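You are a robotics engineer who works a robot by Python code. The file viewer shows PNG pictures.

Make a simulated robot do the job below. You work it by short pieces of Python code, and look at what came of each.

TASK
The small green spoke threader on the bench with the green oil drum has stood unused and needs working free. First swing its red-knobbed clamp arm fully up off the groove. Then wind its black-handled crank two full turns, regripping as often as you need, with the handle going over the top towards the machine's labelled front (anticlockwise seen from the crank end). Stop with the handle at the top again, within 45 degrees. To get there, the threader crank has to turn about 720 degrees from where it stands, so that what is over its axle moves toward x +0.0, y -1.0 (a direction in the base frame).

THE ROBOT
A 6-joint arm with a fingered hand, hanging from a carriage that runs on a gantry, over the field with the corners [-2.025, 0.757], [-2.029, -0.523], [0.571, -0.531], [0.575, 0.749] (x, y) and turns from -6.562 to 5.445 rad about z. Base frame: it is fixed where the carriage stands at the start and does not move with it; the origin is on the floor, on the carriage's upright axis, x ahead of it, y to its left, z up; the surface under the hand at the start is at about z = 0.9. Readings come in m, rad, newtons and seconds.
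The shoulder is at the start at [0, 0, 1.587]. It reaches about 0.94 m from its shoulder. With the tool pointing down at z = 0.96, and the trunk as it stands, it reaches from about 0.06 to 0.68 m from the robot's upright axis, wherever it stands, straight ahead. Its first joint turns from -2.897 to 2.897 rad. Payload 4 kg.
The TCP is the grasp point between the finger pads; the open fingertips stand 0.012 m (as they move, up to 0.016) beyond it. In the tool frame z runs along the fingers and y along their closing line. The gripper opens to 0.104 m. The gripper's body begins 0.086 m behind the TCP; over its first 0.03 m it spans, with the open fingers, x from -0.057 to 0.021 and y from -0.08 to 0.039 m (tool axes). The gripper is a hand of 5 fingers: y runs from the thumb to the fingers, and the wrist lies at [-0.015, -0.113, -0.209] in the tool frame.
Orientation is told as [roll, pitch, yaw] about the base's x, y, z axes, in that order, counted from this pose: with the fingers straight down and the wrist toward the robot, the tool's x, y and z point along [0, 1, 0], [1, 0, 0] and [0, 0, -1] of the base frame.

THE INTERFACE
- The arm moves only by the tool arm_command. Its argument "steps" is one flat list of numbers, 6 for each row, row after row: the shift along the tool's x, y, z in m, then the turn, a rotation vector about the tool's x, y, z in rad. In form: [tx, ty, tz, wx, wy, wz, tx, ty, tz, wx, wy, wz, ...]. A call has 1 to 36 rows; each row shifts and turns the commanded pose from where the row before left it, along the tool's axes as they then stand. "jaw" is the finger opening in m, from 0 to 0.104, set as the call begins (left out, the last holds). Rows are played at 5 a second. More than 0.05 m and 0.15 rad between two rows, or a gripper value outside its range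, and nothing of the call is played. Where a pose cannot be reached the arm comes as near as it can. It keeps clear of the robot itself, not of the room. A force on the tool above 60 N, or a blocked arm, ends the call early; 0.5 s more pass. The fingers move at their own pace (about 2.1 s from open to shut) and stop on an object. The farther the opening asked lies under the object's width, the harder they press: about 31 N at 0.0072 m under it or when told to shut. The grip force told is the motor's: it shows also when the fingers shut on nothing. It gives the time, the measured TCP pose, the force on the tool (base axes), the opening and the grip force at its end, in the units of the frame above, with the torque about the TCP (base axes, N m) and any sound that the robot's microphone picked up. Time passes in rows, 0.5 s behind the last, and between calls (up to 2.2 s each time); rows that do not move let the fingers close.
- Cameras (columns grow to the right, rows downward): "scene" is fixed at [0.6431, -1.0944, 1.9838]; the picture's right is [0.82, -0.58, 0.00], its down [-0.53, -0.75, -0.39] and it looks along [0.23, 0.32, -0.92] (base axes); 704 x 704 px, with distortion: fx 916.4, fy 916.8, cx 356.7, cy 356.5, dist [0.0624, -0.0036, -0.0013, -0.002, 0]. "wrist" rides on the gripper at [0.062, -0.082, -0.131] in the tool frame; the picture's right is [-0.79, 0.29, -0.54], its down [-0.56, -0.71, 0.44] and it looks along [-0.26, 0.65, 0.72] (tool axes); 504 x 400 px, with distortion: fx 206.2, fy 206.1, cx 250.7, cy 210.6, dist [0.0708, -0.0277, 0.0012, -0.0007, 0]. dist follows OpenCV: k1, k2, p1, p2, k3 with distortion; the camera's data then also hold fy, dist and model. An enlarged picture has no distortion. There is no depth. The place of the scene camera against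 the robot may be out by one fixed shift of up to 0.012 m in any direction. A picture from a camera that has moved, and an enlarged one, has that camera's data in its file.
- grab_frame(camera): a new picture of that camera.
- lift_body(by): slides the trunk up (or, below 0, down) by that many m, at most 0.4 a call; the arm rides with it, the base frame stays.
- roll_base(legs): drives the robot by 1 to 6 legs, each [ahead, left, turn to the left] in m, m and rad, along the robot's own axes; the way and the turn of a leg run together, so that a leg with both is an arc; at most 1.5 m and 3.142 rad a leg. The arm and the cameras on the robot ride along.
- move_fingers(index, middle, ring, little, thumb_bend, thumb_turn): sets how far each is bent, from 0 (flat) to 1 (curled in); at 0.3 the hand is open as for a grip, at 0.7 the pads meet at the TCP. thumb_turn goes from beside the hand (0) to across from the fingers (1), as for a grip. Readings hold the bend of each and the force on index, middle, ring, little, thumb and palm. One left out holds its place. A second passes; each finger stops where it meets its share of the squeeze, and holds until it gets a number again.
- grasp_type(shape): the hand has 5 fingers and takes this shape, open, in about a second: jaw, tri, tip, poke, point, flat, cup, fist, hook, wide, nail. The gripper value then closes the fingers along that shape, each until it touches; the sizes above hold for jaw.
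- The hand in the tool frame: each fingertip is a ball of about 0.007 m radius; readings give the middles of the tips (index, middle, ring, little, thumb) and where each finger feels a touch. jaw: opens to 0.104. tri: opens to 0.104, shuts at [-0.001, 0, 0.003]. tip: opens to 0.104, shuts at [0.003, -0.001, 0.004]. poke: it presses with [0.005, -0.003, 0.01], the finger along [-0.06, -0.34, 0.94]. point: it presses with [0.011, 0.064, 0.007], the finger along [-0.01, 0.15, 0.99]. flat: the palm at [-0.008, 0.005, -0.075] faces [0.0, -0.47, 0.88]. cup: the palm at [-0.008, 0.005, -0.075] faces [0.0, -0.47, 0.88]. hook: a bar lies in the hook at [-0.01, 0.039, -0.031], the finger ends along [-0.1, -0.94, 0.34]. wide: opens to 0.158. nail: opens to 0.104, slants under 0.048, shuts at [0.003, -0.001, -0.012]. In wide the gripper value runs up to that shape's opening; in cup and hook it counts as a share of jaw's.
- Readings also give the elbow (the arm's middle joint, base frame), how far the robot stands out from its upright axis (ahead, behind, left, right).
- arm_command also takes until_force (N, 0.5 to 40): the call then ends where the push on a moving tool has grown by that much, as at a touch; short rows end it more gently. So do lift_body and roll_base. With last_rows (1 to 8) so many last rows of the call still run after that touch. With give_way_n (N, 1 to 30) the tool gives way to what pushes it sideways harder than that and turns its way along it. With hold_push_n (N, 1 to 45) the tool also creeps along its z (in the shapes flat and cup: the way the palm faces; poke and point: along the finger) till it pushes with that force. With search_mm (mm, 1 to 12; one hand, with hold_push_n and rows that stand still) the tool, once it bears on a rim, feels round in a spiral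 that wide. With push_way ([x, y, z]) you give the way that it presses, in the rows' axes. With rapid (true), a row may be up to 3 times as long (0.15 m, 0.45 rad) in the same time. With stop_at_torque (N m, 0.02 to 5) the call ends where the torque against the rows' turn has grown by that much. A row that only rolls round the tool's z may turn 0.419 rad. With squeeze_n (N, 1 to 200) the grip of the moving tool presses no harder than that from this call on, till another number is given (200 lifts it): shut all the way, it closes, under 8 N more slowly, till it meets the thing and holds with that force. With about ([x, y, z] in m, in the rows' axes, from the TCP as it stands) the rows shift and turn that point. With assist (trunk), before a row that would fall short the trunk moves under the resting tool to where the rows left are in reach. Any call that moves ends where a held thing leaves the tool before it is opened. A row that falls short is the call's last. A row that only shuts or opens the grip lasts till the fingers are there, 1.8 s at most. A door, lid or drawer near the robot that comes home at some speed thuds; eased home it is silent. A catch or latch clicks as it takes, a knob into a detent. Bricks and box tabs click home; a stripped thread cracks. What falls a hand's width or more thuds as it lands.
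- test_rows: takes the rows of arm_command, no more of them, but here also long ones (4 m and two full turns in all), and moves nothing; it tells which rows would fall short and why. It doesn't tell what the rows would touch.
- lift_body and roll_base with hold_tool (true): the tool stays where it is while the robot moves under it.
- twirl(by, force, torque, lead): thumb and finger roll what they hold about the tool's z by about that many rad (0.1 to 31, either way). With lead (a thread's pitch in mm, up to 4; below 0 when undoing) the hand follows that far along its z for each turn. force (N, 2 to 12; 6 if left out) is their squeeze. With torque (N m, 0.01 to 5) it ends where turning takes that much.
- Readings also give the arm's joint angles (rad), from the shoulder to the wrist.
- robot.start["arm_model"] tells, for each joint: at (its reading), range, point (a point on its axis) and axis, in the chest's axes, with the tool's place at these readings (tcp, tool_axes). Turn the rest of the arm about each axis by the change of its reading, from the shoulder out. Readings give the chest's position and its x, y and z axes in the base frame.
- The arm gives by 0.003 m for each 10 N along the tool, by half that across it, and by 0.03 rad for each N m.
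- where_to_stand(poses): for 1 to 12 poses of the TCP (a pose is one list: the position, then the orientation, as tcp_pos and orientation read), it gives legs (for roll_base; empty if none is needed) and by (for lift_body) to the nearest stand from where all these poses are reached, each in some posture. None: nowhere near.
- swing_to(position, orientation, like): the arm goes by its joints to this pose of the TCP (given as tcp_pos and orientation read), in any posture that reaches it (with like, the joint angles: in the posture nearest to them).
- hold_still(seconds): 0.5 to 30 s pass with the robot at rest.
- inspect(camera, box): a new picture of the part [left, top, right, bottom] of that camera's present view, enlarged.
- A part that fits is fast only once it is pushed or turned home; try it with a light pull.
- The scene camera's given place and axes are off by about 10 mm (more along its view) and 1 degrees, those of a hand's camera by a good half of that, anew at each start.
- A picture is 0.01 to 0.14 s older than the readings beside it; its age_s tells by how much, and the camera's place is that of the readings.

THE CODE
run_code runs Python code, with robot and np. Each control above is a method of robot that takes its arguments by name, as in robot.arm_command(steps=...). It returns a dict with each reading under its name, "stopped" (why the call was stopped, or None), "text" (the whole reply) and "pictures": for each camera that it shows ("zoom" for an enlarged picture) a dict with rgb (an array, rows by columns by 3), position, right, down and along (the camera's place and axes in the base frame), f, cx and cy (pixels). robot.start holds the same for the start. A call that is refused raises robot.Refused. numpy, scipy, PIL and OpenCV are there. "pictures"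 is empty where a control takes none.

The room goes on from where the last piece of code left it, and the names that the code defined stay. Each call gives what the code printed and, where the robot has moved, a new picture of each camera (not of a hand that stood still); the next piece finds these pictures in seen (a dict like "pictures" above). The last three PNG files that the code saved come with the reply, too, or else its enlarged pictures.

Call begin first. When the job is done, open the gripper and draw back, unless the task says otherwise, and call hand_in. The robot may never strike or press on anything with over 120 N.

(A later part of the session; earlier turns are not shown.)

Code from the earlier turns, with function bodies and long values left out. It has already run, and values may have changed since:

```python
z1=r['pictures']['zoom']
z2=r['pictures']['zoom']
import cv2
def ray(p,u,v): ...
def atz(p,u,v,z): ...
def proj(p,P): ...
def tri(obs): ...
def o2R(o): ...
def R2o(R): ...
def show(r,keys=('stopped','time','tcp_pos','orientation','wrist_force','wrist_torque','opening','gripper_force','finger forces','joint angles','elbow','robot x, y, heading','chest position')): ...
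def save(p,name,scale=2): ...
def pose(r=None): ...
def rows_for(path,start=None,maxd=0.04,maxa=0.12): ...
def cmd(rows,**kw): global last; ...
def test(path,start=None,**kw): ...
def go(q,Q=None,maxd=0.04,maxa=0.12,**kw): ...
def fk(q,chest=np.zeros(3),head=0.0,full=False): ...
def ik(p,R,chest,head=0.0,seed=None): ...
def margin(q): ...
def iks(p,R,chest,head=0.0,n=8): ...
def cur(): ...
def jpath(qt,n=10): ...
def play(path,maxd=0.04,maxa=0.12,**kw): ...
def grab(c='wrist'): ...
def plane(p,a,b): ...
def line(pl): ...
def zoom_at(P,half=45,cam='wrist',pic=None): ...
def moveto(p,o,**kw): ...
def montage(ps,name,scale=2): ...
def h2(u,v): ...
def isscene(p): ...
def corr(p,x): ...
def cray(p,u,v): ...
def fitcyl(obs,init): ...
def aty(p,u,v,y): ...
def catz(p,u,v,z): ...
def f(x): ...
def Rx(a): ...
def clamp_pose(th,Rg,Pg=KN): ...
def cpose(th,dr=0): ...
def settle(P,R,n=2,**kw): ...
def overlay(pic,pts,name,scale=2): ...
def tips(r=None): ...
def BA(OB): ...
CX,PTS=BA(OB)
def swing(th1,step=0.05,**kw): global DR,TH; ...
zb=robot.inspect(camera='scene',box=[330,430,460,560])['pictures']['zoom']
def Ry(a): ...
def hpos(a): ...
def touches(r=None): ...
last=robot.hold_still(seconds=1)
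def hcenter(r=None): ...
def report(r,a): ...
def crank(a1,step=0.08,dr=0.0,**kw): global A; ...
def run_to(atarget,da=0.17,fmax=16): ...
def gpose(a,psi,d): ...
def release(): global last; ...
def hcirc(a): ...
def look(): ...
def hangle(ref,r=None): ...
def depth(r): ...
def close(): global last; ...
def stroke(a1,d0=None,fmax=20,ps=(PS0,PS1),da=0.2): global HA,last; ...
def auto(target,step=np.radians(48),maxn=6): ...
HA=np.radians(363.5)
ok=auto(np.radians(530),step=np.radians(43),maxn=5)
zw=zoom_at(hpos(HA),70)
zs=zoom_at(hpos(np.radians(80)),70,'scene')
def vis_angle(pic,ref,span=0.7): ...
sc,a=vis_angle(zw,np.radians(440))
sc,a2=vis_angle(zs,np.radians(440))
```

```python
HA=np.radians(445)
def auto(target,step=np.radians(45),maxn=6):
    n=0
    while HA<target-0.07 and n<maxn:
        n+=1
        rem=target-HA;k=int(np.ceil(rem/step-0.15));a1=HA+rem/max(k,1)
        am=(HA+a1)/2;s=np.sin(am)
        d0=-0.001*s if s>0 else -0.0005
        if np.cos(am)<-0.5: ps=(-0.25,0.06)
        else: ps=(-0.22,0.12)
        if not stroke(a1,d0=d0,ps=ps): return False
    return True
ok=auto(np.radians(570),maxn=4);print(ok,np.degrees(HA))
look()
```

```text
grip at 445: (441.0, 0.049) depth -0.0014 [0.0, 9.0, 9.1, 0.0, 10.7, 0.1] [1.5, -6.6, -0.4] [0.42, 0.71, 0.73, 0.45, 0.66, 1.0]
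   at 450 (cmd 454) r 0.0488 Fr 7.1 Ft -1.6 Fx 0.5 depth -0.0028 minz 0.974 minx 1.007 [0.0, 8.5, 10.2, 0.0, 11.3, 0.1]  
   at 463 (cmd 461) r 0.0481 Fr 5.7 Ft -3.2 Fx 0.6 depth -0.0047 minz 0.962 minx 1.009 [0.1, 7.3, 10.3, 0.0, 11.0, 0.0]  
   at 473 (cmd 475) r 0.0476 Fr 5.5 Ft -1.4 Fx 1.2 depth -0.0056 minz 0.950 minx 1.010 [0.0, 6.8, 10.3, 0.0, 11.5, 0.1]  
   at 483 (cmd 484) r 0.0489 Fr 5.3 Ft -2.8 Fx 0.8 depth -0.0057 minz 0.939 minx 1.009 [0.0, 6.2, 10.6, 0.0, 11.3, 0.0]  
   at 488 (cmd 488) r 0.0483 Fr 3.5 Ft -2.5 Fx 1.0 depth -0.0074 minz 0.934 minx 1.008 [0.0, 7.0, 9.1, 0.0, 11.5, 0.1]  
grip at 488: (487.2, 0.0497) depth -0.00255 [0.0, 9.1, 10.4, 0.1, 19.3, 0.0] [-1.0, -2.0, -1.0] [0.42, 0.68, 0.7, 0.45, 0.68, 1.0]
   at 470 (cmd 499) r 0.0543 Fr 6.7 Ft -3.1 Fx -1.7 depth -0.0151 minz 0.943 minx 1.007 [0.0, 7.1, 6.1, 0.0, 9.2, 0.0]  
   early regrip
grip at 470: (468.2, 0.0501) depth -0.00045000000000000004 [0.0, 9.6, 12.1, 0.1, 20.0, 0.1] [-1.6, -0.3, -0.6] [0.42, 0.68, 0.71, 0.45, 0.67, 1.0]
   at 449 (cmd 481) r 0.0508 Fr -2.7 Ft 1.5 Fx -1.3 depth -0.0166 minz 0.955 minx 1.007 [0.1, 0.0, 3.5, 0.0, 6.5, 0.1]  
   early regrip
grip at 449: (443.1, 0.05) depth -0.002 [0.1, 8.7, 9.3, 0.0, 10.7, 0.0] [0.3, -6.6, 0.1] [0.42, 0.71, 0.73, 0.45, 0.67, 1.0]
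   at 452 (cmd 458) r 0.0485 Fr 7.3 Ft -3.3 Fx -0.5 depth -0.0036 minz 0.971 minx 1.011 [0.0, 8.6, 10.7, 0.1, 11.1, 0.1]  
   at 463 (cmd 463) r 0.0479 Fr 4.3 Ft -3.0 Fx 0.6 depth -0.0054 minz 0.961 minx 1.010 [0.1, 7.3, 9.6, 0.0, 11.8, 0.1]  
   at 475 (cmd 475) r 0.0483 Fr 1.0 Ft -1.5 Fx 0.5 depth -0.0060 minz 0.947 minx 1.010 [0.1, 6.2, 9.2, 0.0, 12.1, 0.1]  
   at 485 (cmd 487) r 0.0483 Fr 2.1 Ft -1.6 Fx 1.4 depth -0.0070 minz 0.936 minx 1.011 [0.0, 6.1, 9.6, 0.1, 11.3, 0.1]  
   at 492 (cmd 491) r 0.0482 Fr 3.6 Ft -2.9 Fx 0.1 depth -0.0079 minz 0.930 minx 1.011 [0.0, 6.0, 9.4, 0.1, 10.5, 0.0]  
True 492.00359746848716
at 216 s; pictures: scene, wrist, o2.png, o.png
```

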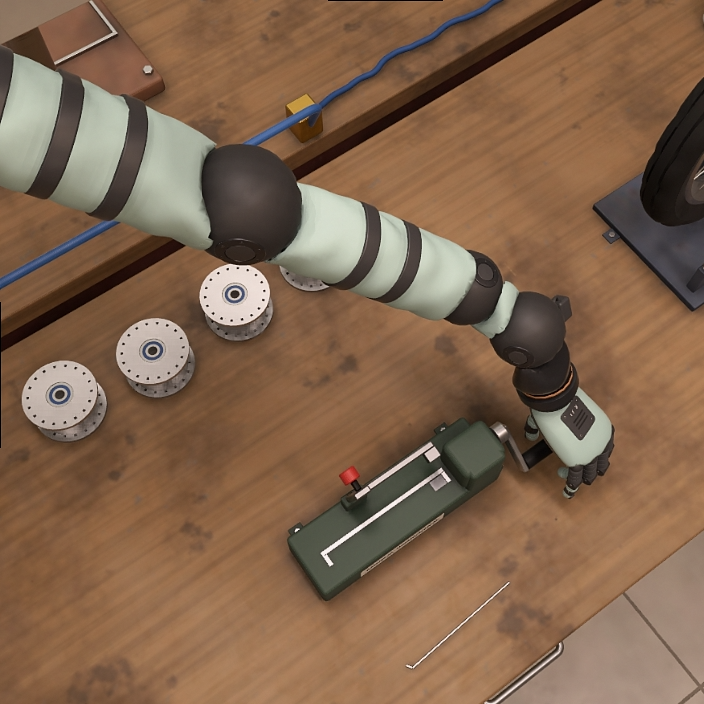

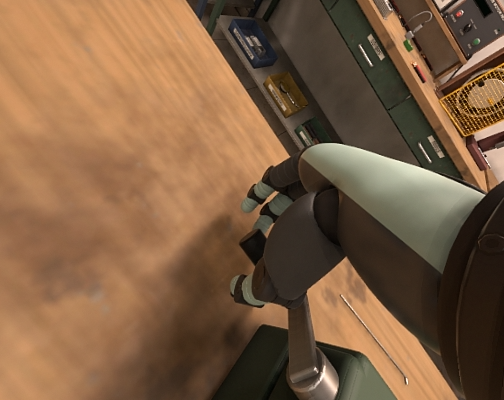

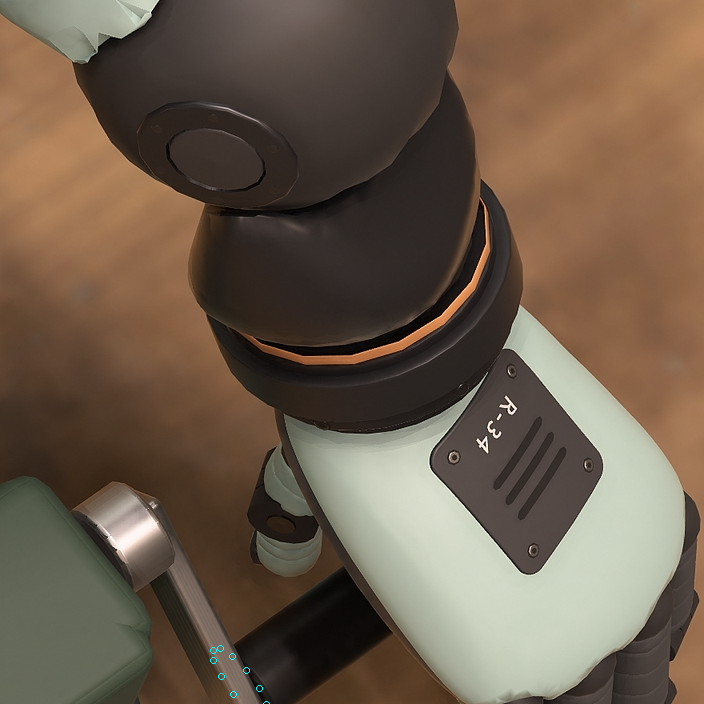

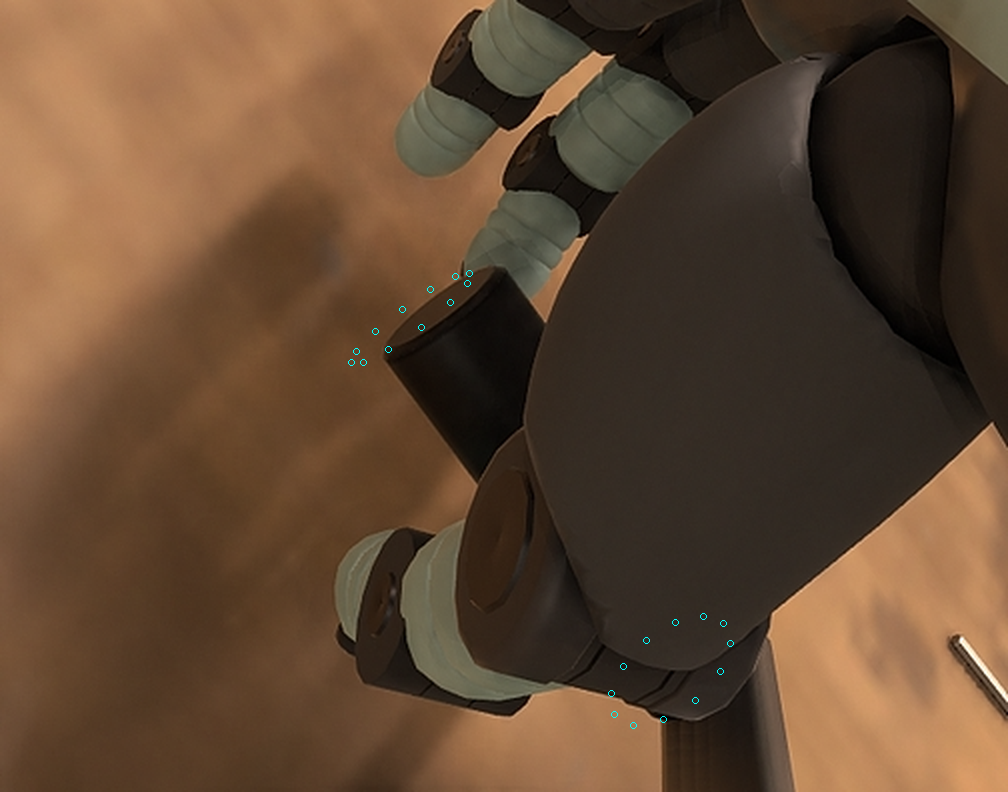

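```python
def vis_angle(pic,ref,span=0.35):
    g=pic['rgb'].astype(float).mean(2);pc=corr(pic,CX);best=[]
    dark=(g<24)
    for a in ref+np.linspace(-span,span,71):
        c_=hpos(a)
        def mk(r_):
            pts=[[x,c_[1]+r_*np.cos(t),c_[2]+r_*np.sin(t)] for x in(1.036,1.047) for t in np.arange(16)*np.pi/8]
            m=np.zeros(g.shape,np.uint8);cv2.fillConvexPoly(m,cv2.convexHull(proj(pc,np.array(pts)).round().astype(np.int32)),1);return m>0
        m=mk(0.0097)
        best.append((dark[m].mean() if m.any() else 0,a))
    b=np.array(best);w=b[:,0]>=b[:,0].max()-0.02
    return b[:,0].max(),b[w,1].mean()
def measure():
    global HA
    zw=zoom_at(hpos(HA),70);sc,a=vis_angle(zw,HA)
    print(f'vision {np.degrees(a):.1f} (felt {np.degrees(HA):.1f}) score {sc:.2f}')
    if sc>0.5: HA=a
    return zw
zw=measure()
overlay(zw,hcirc(HA)+[np.array(c_)+[0.0606,0,0] for c_ in hcirc(HA)],'o.png')
```

```text
vision 487.4 (felt 492.0) score 0.90
at 216 s; pictures: o.png
```

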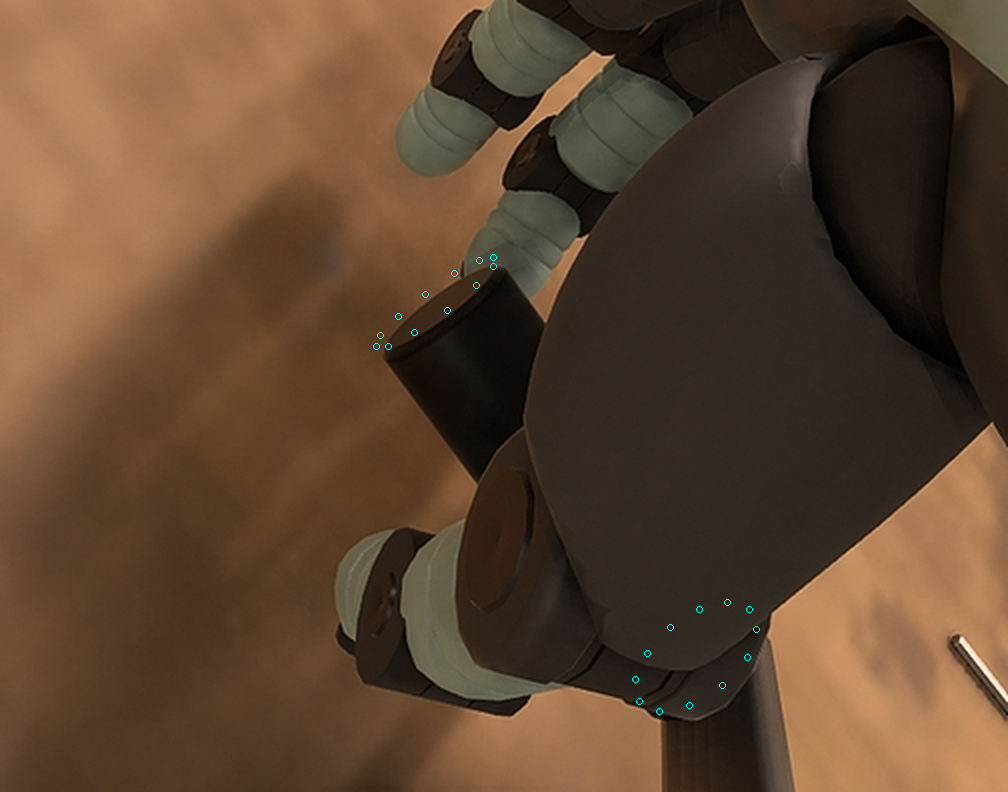

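```python
r=cmd([[0]*6],squeeze_n=23)
def auto(target,step=np.radians(45),maxn=6):
    n=0
    while HA<target-0.07 and n<maxn:
        n+=1;a0=HA
        rem=target-HA;k=int(np.ceil(rem/step-0.15));a1=HA+rem/max(k,1)
        am=(HA+a1)/2;s=np.sin(am)
        d0=-0.0008-0.003*s if s>0 else -0.0008
        if np.cos(am)<-0.5: ps=(-0.25,0.06)
        else: ps=(-0.22,0.12)
        if not stroke(a1,d0=d0,ps=ps): return False
        measure()
        if HA<a0+0.05: print('no progress');return False
    return True
ok=auto(np.radians(575),maxn=3);print(ok,np.degrees(HA))
look()
```

```text
grip at 487: (486.0, 0.0496) depth 0.0007 [0.0, 8.1, 8.7, 0.0, 17.8, 0.0] [-2.3, -1.7, -1.7] [0.42, 0.67, 0.71, 0.45, 0.67, 1.0]
   at 492 (cmd 498) r 0.0504 Fr 1.9 Ft -2.4 Fx -4.5 depth 0.0003 minz 0.943 minx 1.008 [0.0, 8.7, 11.1, 0.1, 16.1, 0.1]  
   at 504 (cmd 503) r 0.0497 Fr 2.5 Ft -2.9 Fx -3.8 depth 0.0003 minz 0.938 minx 1.006 [0.0, 9.3, 11.7, 0.0, 15.9, 0.1]  
   at 514 (cmd 516) r 0.0493 Fr 1.7 Ft -3.4 Fx -4.9 depth -0.0010 minz 0.930 minx 1.007 [0.0, 8.9, 11.7, 0.1, 15.4, 0.1]  
   at 528 (cmd 525) r 0.0512 Fr 0.9 Ft -2.6 Fx -4.0 depth -0.0019 minz 0.921 minx 1.007 [0.1, 7.6, 11.4, 0.0, 15.1, 0.0]  
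   at 530 (cmd 532) r 0.0518 Fr 0.3 Ft -3.2 Fx -2.7 depth -0.0021 minz 0.920 minx 1.008 [0.1, 8.0, 11.6, 0.1, 14.5, 0.1]  
vision 527.8 (felt 530.4) score 0.88
grip at 528: (528.6, 0.0501) depth 0.00045 [0.0, 7.0, 6.4, 0.0, 9.0, 0.0] [0.6, -4.4, -0.3] [0.42, 0.7, 0.72, 0.45, 0.66, 1.0]
   at 539 (cmd 540) r 0.0482 Fr -0.2 Ft -5.4 Fx 2.8 depth -0.0011 minz 0.925 minx 1.007 [0.0, 7.1, 7.6, 0.0, 8.6, 0.1]  
   at 554 (cmd 551) r 0.0517 Fr -1.4 Ft -5.6 Fx 0.7 depth -0.0015 minz 0.925 minx 1.006 [0.0, 6.5, 8.2, 0.0, 8.3, 0.0]  
   at 565 (cmd 565) r 0.0508 Fr -0.4 Ft -3.0 Fx 2.4 depth -0.0019 minz 0.927 minx 1.007 [0.0, 6.4, 7.0, 0.0, 8.7, 0.1]  
   at 576 (cmd 576) r 0.0505 Fr 4.9 Ft -5.6 Fx 0.4 depth -0.0016 minz 0.931 minx 1.007 [0.0, 6.3, 6.5, 0.0, 9.4, 0.0]  
vision 573.5 (felt 576.3) score 0.89
True 573.4656049446185
at 237 s; pictures: scene, wrist, o2.png, o.png
```

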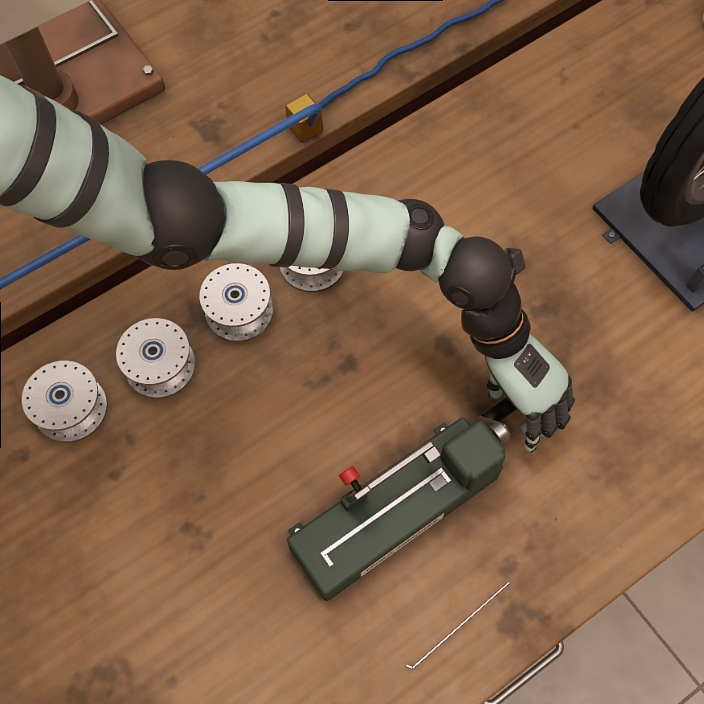

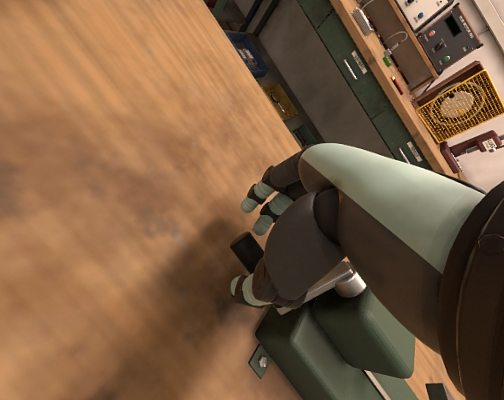

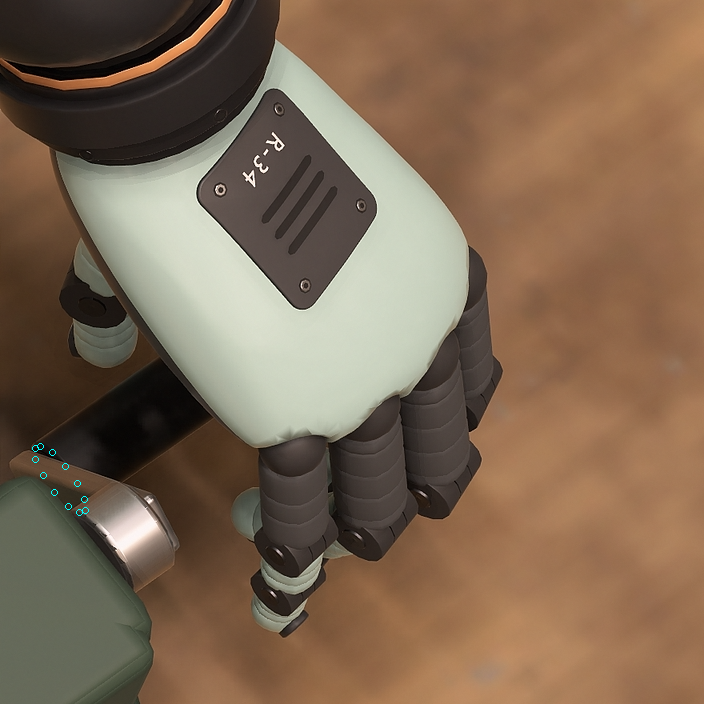

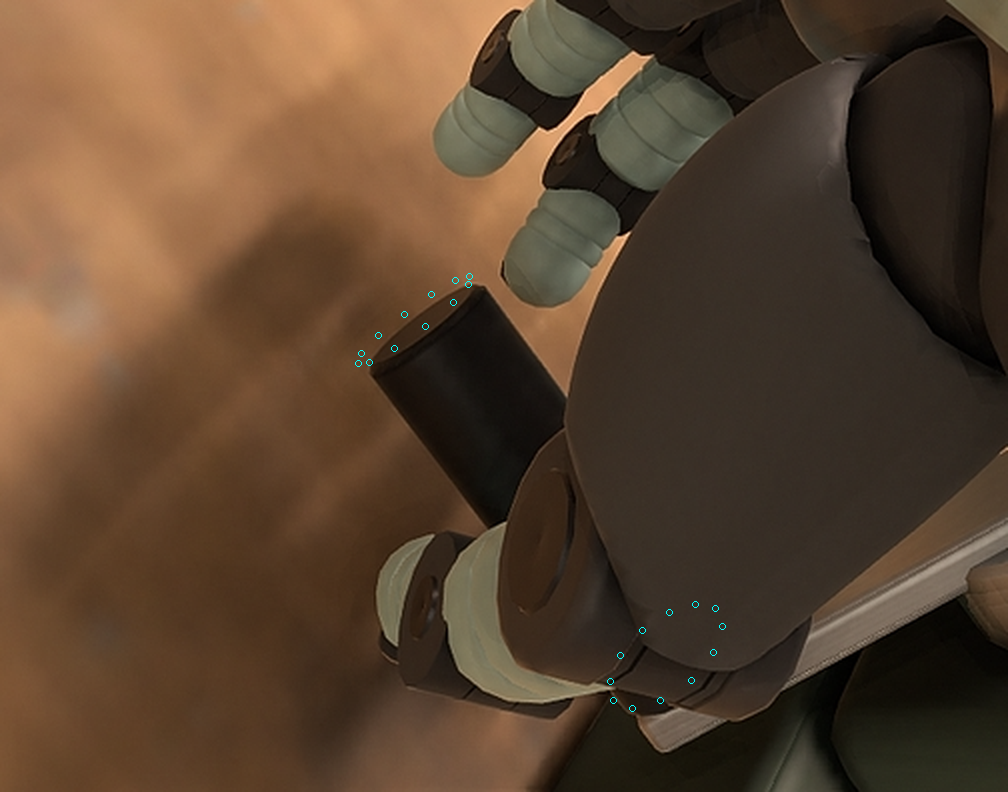

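```python
HA=np.radians(575)
for t in (618,655,690,722):
    a0=HA
    if np.radians(t)-HA<0.1: continue
    ok=stroke(np.radians(t),d0=-0.0008,ps=(-0.22,0.12))
    if not ok or HA<a0+0.05: break
print(ok,np.degrees(HA))
if ok and HA>np.radians(680): measure()
look()
```

```text
grip at 575: (576.4, 0.0513) depth 0.00115 [0.0, 7.1, 8.1, 0.0, 16.2, 0.0] [-2.0, 2.2, 0.5] [0.42, 0.66, 0.71, 0.45, 0.66, 1.0]
   at 583 (cmd 587) r 0.0502 Fr 3.8 Ft -6.3 Fx -2.1 depth 0.0015 minz 0.943 minx 1.008 [0.0, 9.0, 8.5, 0.0, 15.3, 0.1]  
   at 595 (cmd 595) r 0.0506 Fr 1.3 Ft -5.3 Fx -2.7 depth 0.0011 minz 0.948 minx 1.007 [0.0, 8.6, 9.8, 0.0, 14.5, 0.0]  
   at 612 (cmd 607) r 0.0525 Fr 2.4 Ft -6.2 Fx -2.1 depth -0.0011 minz 0.954 minx 1.008 [0.1, 7.6, 8.9, 0.0, 14.5, 0.1]  
   at 621 (cmd 619) r 0.0523 Fr 3.0 Ft -5.7 Fx -3.7 depth -0.0024 minz 0.959 minx 1.008 [0.1, 6.4, 8.3, 0.0, 14.5, 0.1]  
grip at 621: (620.6, 0.0502) depth 0.00145 [0.0, 7.6, 7.5, 0.1, 11.5, 0.0] [0.3, -2.9, -0.1] [0.42, 0.68, 0.71, 0.45, 0.66, 1.0]
   at 632 (cmd 632) r 0.0516 Fr -1.2 Ft -4.8 Fx 1.8 depth 0.0003 minz 0.977 minx 1.007 [0.0, 7.4, 7.2, 0.1, 11.6, 0.0]  
   at 643 (cmd 643) r 0.0519 Fr -3.3 Ft -5.4 Fx -0.4 depth 0.0001 minz 0.986 minx 1.008 [0.0, 7.5, 8.1, 0.0, 10.8, 0.0]  
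   at 655 (cmd 654) r 0.0522 Fr -4.4 Ft -5.4 Fx 1.7 depth -0.0009 minz 0.993 minx 1.007 [0.0, 7.5, 8.3, 0.0, 10.4, 0.1]  
grip at 655: (657.8, 0.0506) depth 0.0005 [0.0, 8.3, 8.0, 0.0, 12.4, 0.1] [-0.4, -2.9, 0.6] [0.42, 0.68, 0.71, 0.45, 0.64, 1.0]
   at 666 (cmd 668) r 0.0517 Fr -5.3 Ft -4.4 Fx -1.8 depth 0.0009 minz 1.009 minx 1.007 [0.0, 7.2, 6.9, 0.0, 14.0, 0.0]  
   at 677 (cmd 678) r 0.0522 Fr -0.8 Ft -6.3 Fx -0.8 depth 0.0009 minz 1.013 minx 1.008 [0.0, 7.1, 6.0, 0.0, 15.7, 0.0]  
   at 686 (cmd 688) r 0.0518 Fr -0.2 Ft -6.9 Fx -0.8 depth 0.0015 minz 1.014 minx 1.007 [0.0, 7.6, 6.4, 0.0, 15.9, 0.0]  
   at 691 (cmd 691) r 0.0533 Fr 1.9 Ft -5.0 Fx -2.4 depth 0.0021 minz 1.019 minx 1.009 [0.0, 6.5, 6.1, 0.0, 17.2, 0.0]  
grip at 691: (692.6, 0.0501) depth 0.00105 [0.0, 7.4, 8.6, 0.0, 12.7, 0.1] [0.8, -3.6, -0.9] [0.42, 0.68, 0.71, 0.45, 0.64, 1.0]
   at 698 (cmd 703) r 0.0502 Fr -0.7 Ft -1.7 Fx 1.2 depth 0.0010 minz 1.025 minx 1.007 [0.0, 6.8, 6.6, 0.0, 14.2, 0.0]  
   at 707 (cmd 709) r 0.0507 Fr -4.1 Ft -5.1 Fx 2.7 depth 0.0006 minz 1.024 minx 1.008 [0.0, 6.3, 6.4, 0.0, 13.9, 0.0]  
   at 718 (cmd 719) r 0.0499 Fr -3.2 Ft -5.8 Fx 0.3 depth -0.0007 minz 1.019 minx 1.009 [0.0, 5.8, 6.2, 0.0, 14.3, 0.0]  
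   at 723 (cmd 723) r 0.0490 Fr -4.7 Ft -4.6 Fx -0.1 depth -0.0001 minz 1.019 minx 1.008 [0.0, 5.5, 6.2, 0.1, 13.8, 0.0]  
True 722.5729577951308
vision 721.4 (felt 722.6) score 0.90
at 272 s; pictures: scene, wrist, o2.png, o.png
```

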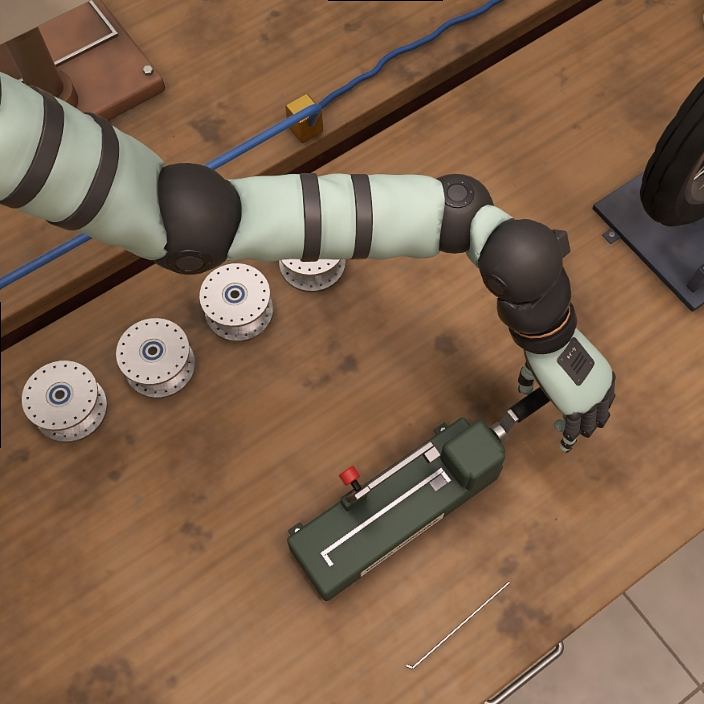

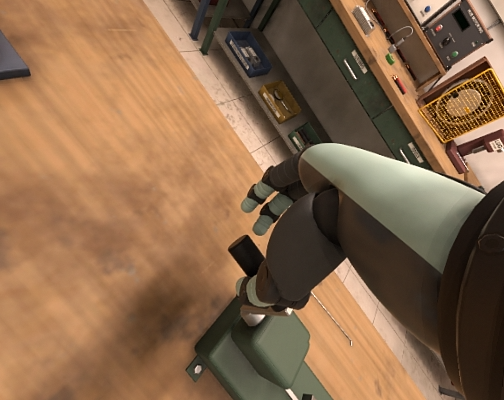

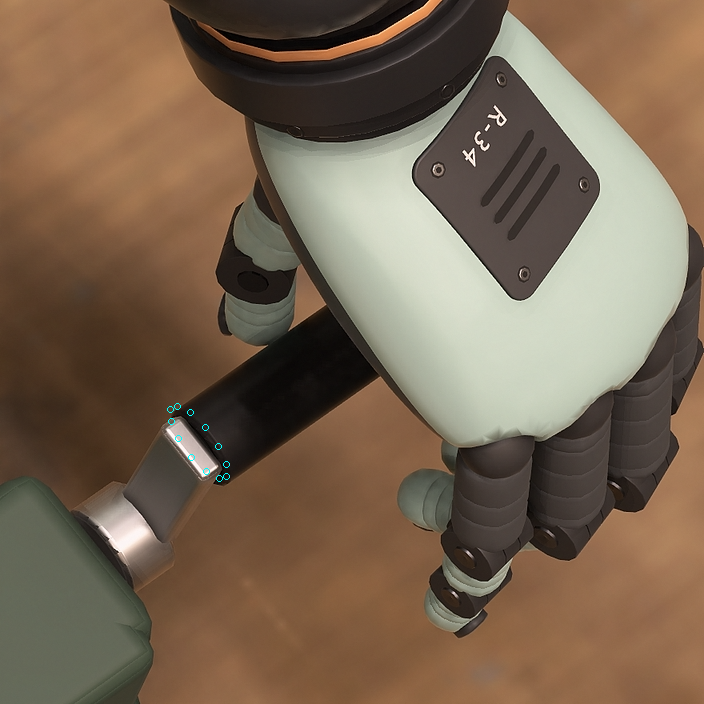

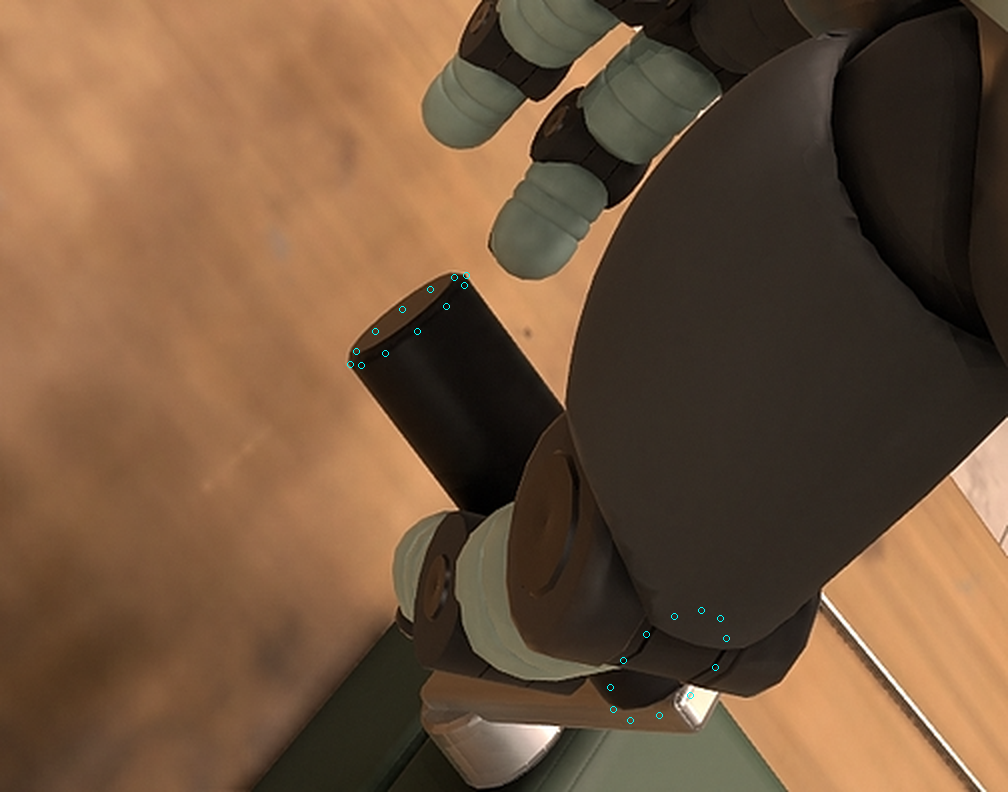

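```python
last=robot.move_fingers(index=0.35,middle=0.38,ring=0.4,little=0.4,thumb_bend=0.38);show(last)
p,R=pose()
r=go(p+[0,0,0.06],R,maxd=0.012,until_force=5);show(r)
last=robot.grasp_type(shape='jaw')
r=cmd([[0]*6]*2,jaw=0.104,squeeze_n=200)
last=robot.lift_body(by=0.06);show(last)
r=moveto([1.0,-0.86,1.20],[0,0,-0.85]);show(r)
last=robot.hold_still(seconds=3)
f1=robot.inspect(camera='scene',box=[270,350,570,650])['pictures']['zoom']
f2=robot.inspect(camera='scene',box=[430,360,570,500])['pictures']['zoom']
f3=robot.inspect(camera='scene',box=[330,430,460,560])['pictures']['zoom']
montage([z1,f1],'m1.png',1);montage([z2,f2],'m2.png',1);montage([zb,f3],'m3.png',1)
```

```text
{'stopped': None, 'time': 272.9, 'tcp_pos': [1.0424, -0.9196, 1.0306], 'orientation': [-0.051, 0.146, -1.221], 'wrist_force': [0.1, 0.2, -0.1], 'wrist_torque': [0.03, 0.03, -0.02], 'opening': 0.0872, 'gripper_force': 0.0, 'finger forces': [0.1, 0.0, 0.0, 0.0, 0.0, 0.0], 'joint angles': [0.515, 0.606, 0.0, 0.998, 0.831, -1.091, -0.157], 'elbow': [0.7819, -0.6459, 1.2834], 'robot x, y, heading': [0.5659, -0.5232, -0.01], 'chest position': [0.5666, -0.5222, 1.5695]}
{'stopped': None, 'time': 275.7, 'tcp_pos': [1.0419, -0.9191, 1.0904], 'orientation': [-0.051, 0.146, -1.221], 'wrist_force': [-0.6, -0.6, -0.3], 'wrist_torque': [-0.01, 0.0, -0.01], 'opening': 0.0872, 'gripper_force': 0.1, 'finger forces': [0.1, 0.0, 0.0, 0.1, 0.0, 0.0], 'joint angles': [0.49, 0.668, 0.0, 1.094, 1.147, -1.176, -0.475], 'elbow': [0.7994, -0.6472, 1.2955], 'robot x, y, heading': [0.5659, -0.5232, -0.01], 'chest position': [0.5666, -0.5222, 1.5695]}
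{'stopped': None, 'time': 278.3, 'tcp_pos': [1.0431, -0.9199, 1.1514], 'orientation': [-0.051, 0.146, -1.221], 'wrist_force': [0.0, -0.3, 0.1], 'wrist_torque': [-0.01, 0.03, -0.05], 'opening': 0.1038, 'gripper_force': 0.0, 'finger forces': [0.0, 0.0, 0.0, 0.0, 0.0, 0.1], 'joint angles': [0.49, 0.668, 0.0, 1.094, 1.141, -1.176, -0.471], 'elbow': [0.7996, -0.6478, 1.3557], 'robot x, y, heading': [0.5659, -0.5232, -0.01], 'chest position': [0.5657, -0.5221, 1.6297]}
{'stopped': None, 'time': 279.6, 'tcp_pos': [0.9992, -0.8602, 1.2006], 'orientation': [0.001, -0.006, -0.845], 'wrist_force': [0.2, -0.7, 0.4], 'wrist_torque': [-0.04, -0.05, 0.04], 'opening': 0.1038, 'gripper_force': 0.1, 'finger forces': [0.1, 0.1, 0.1, 0.1, 0.0, 0.1], 'joint angles': [0.463, 0.407, 0.0, 1.73, 1.339, -1.34, -1.028], 'elbow': [0.7324, -0.6078, 1.3036], 'robot x, y, heading': [0.5659, -0.5232, -0.01], 'chest position': [0.5657, -0.5221, 1.6297]}
at 283 s; pictures: scene, wrist, m1.png, m2.png, m3.png
```

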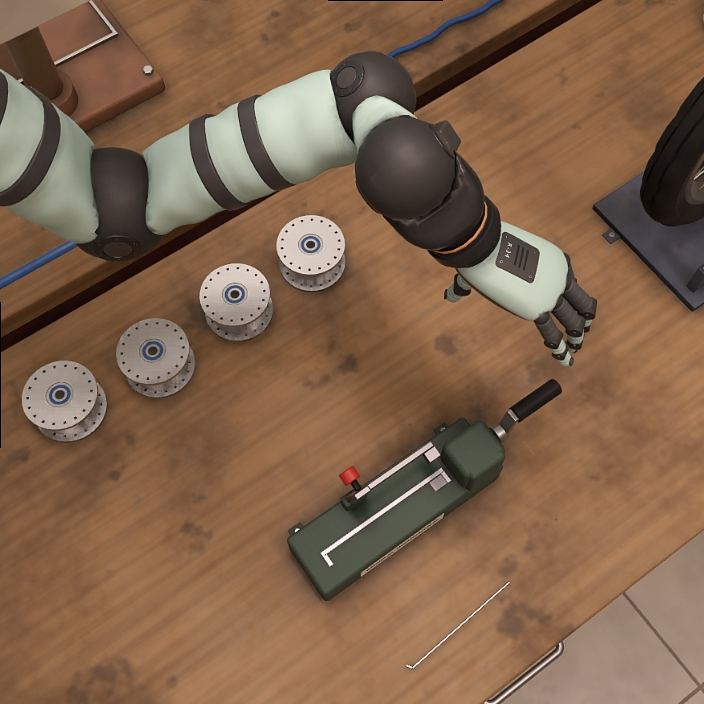

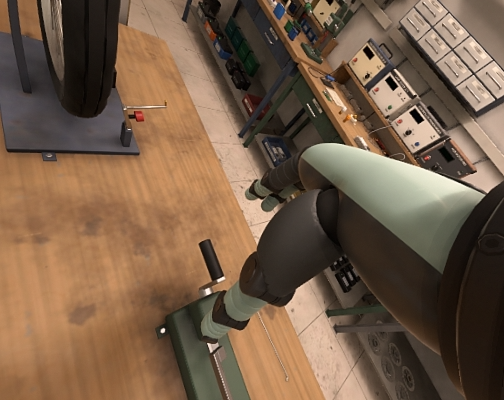

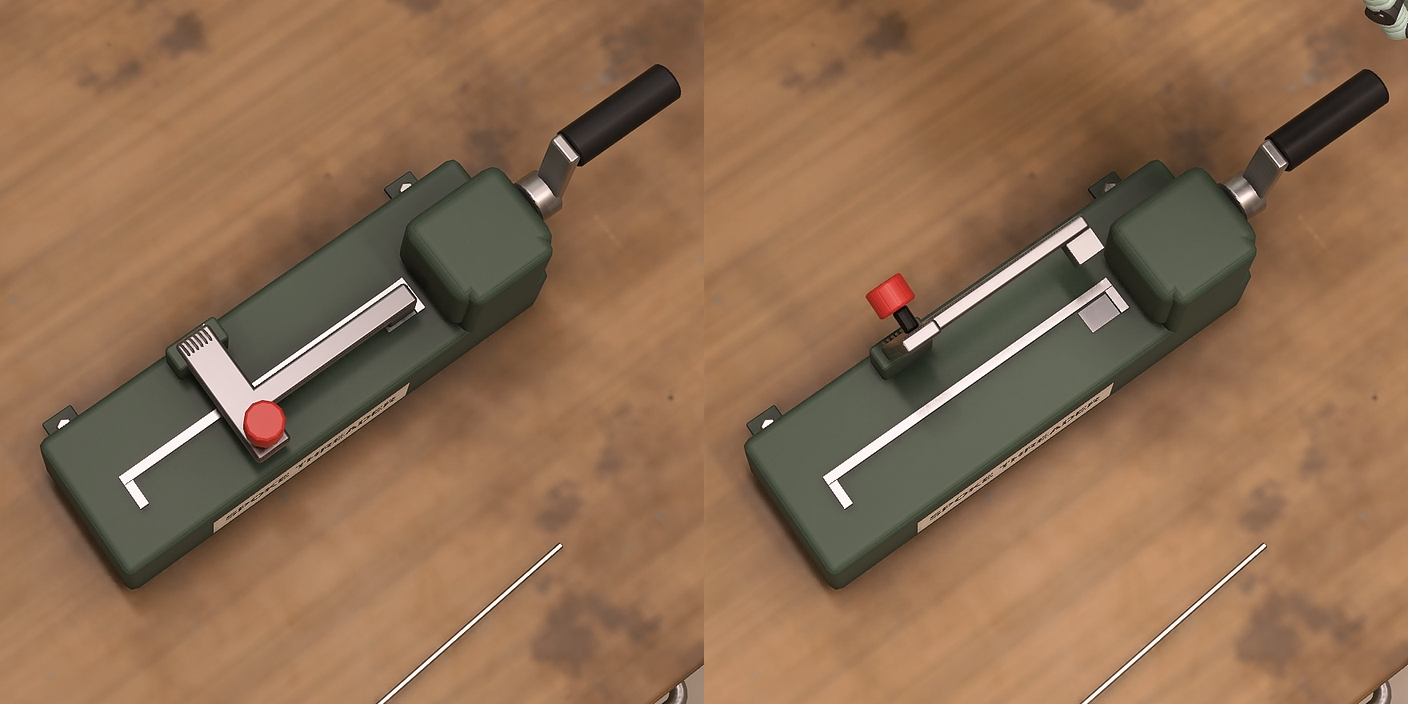

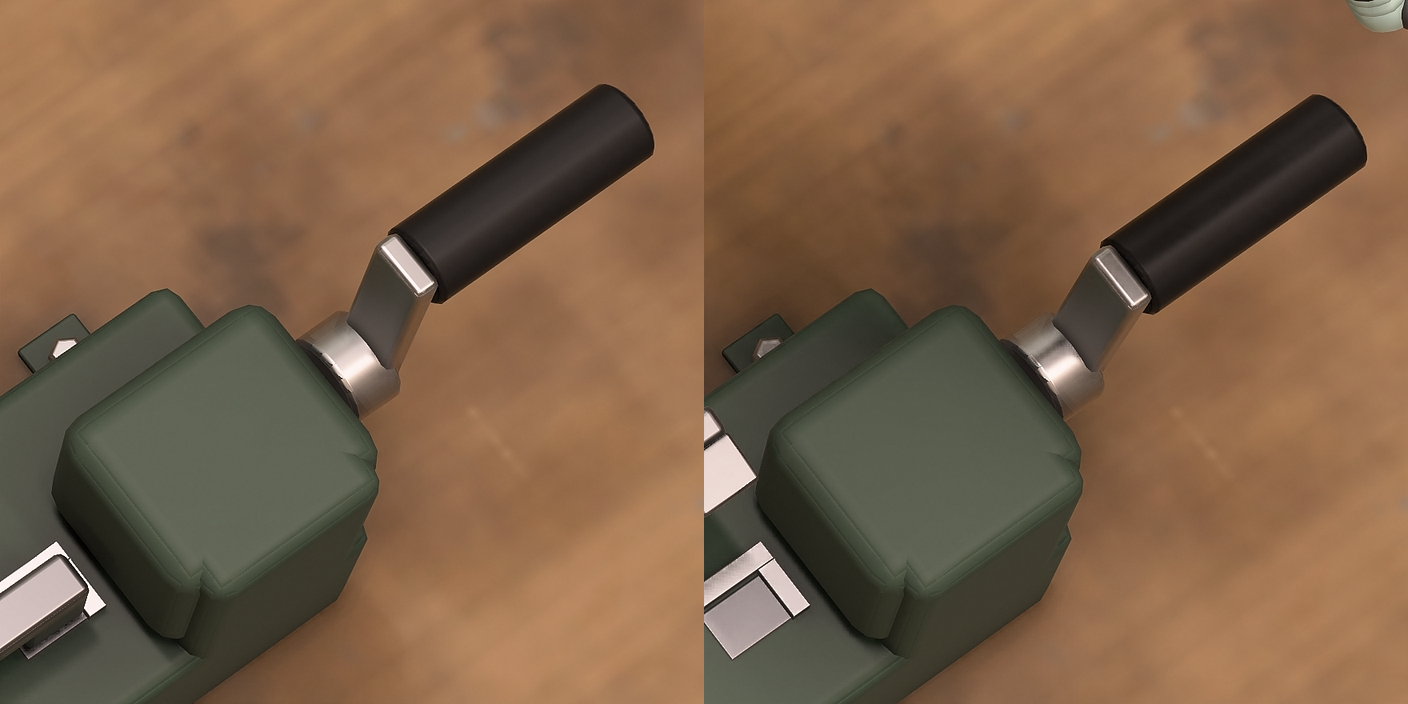

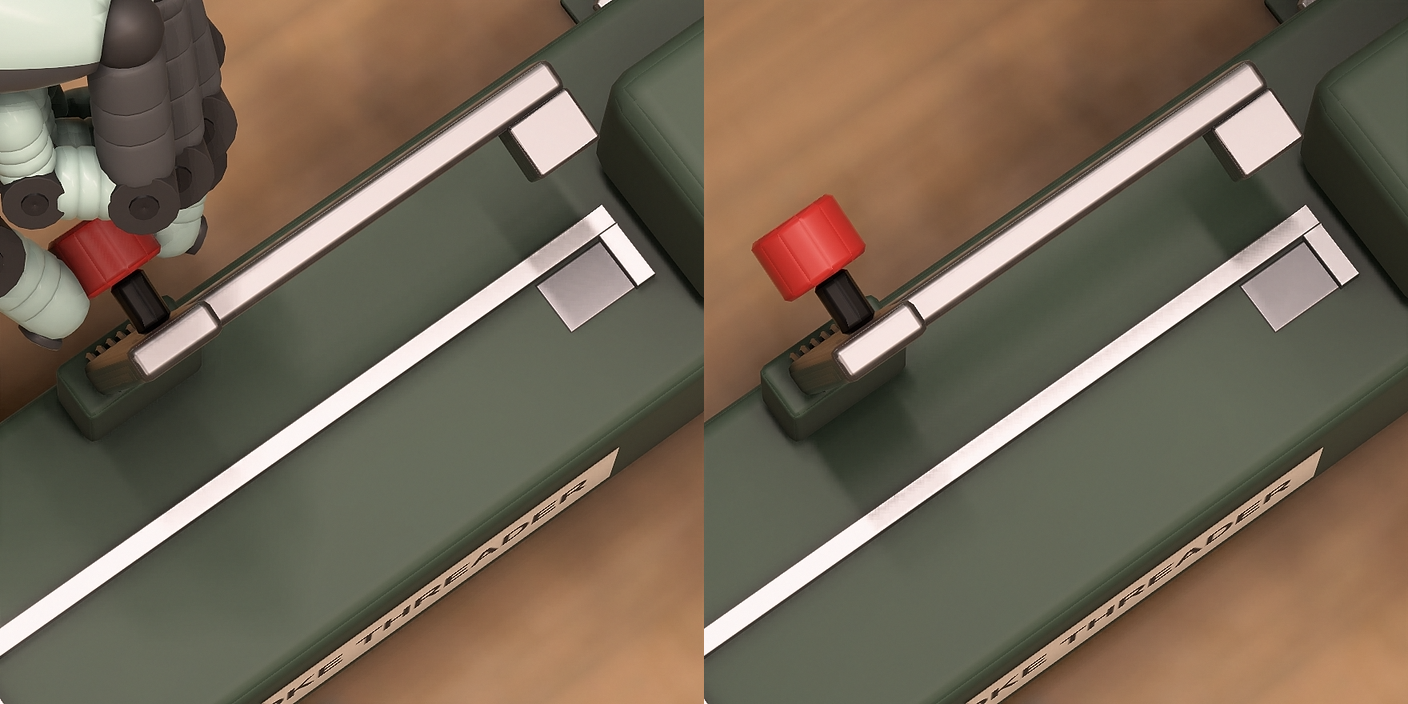

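Request:
hand_in()

```text
Handed in.
```

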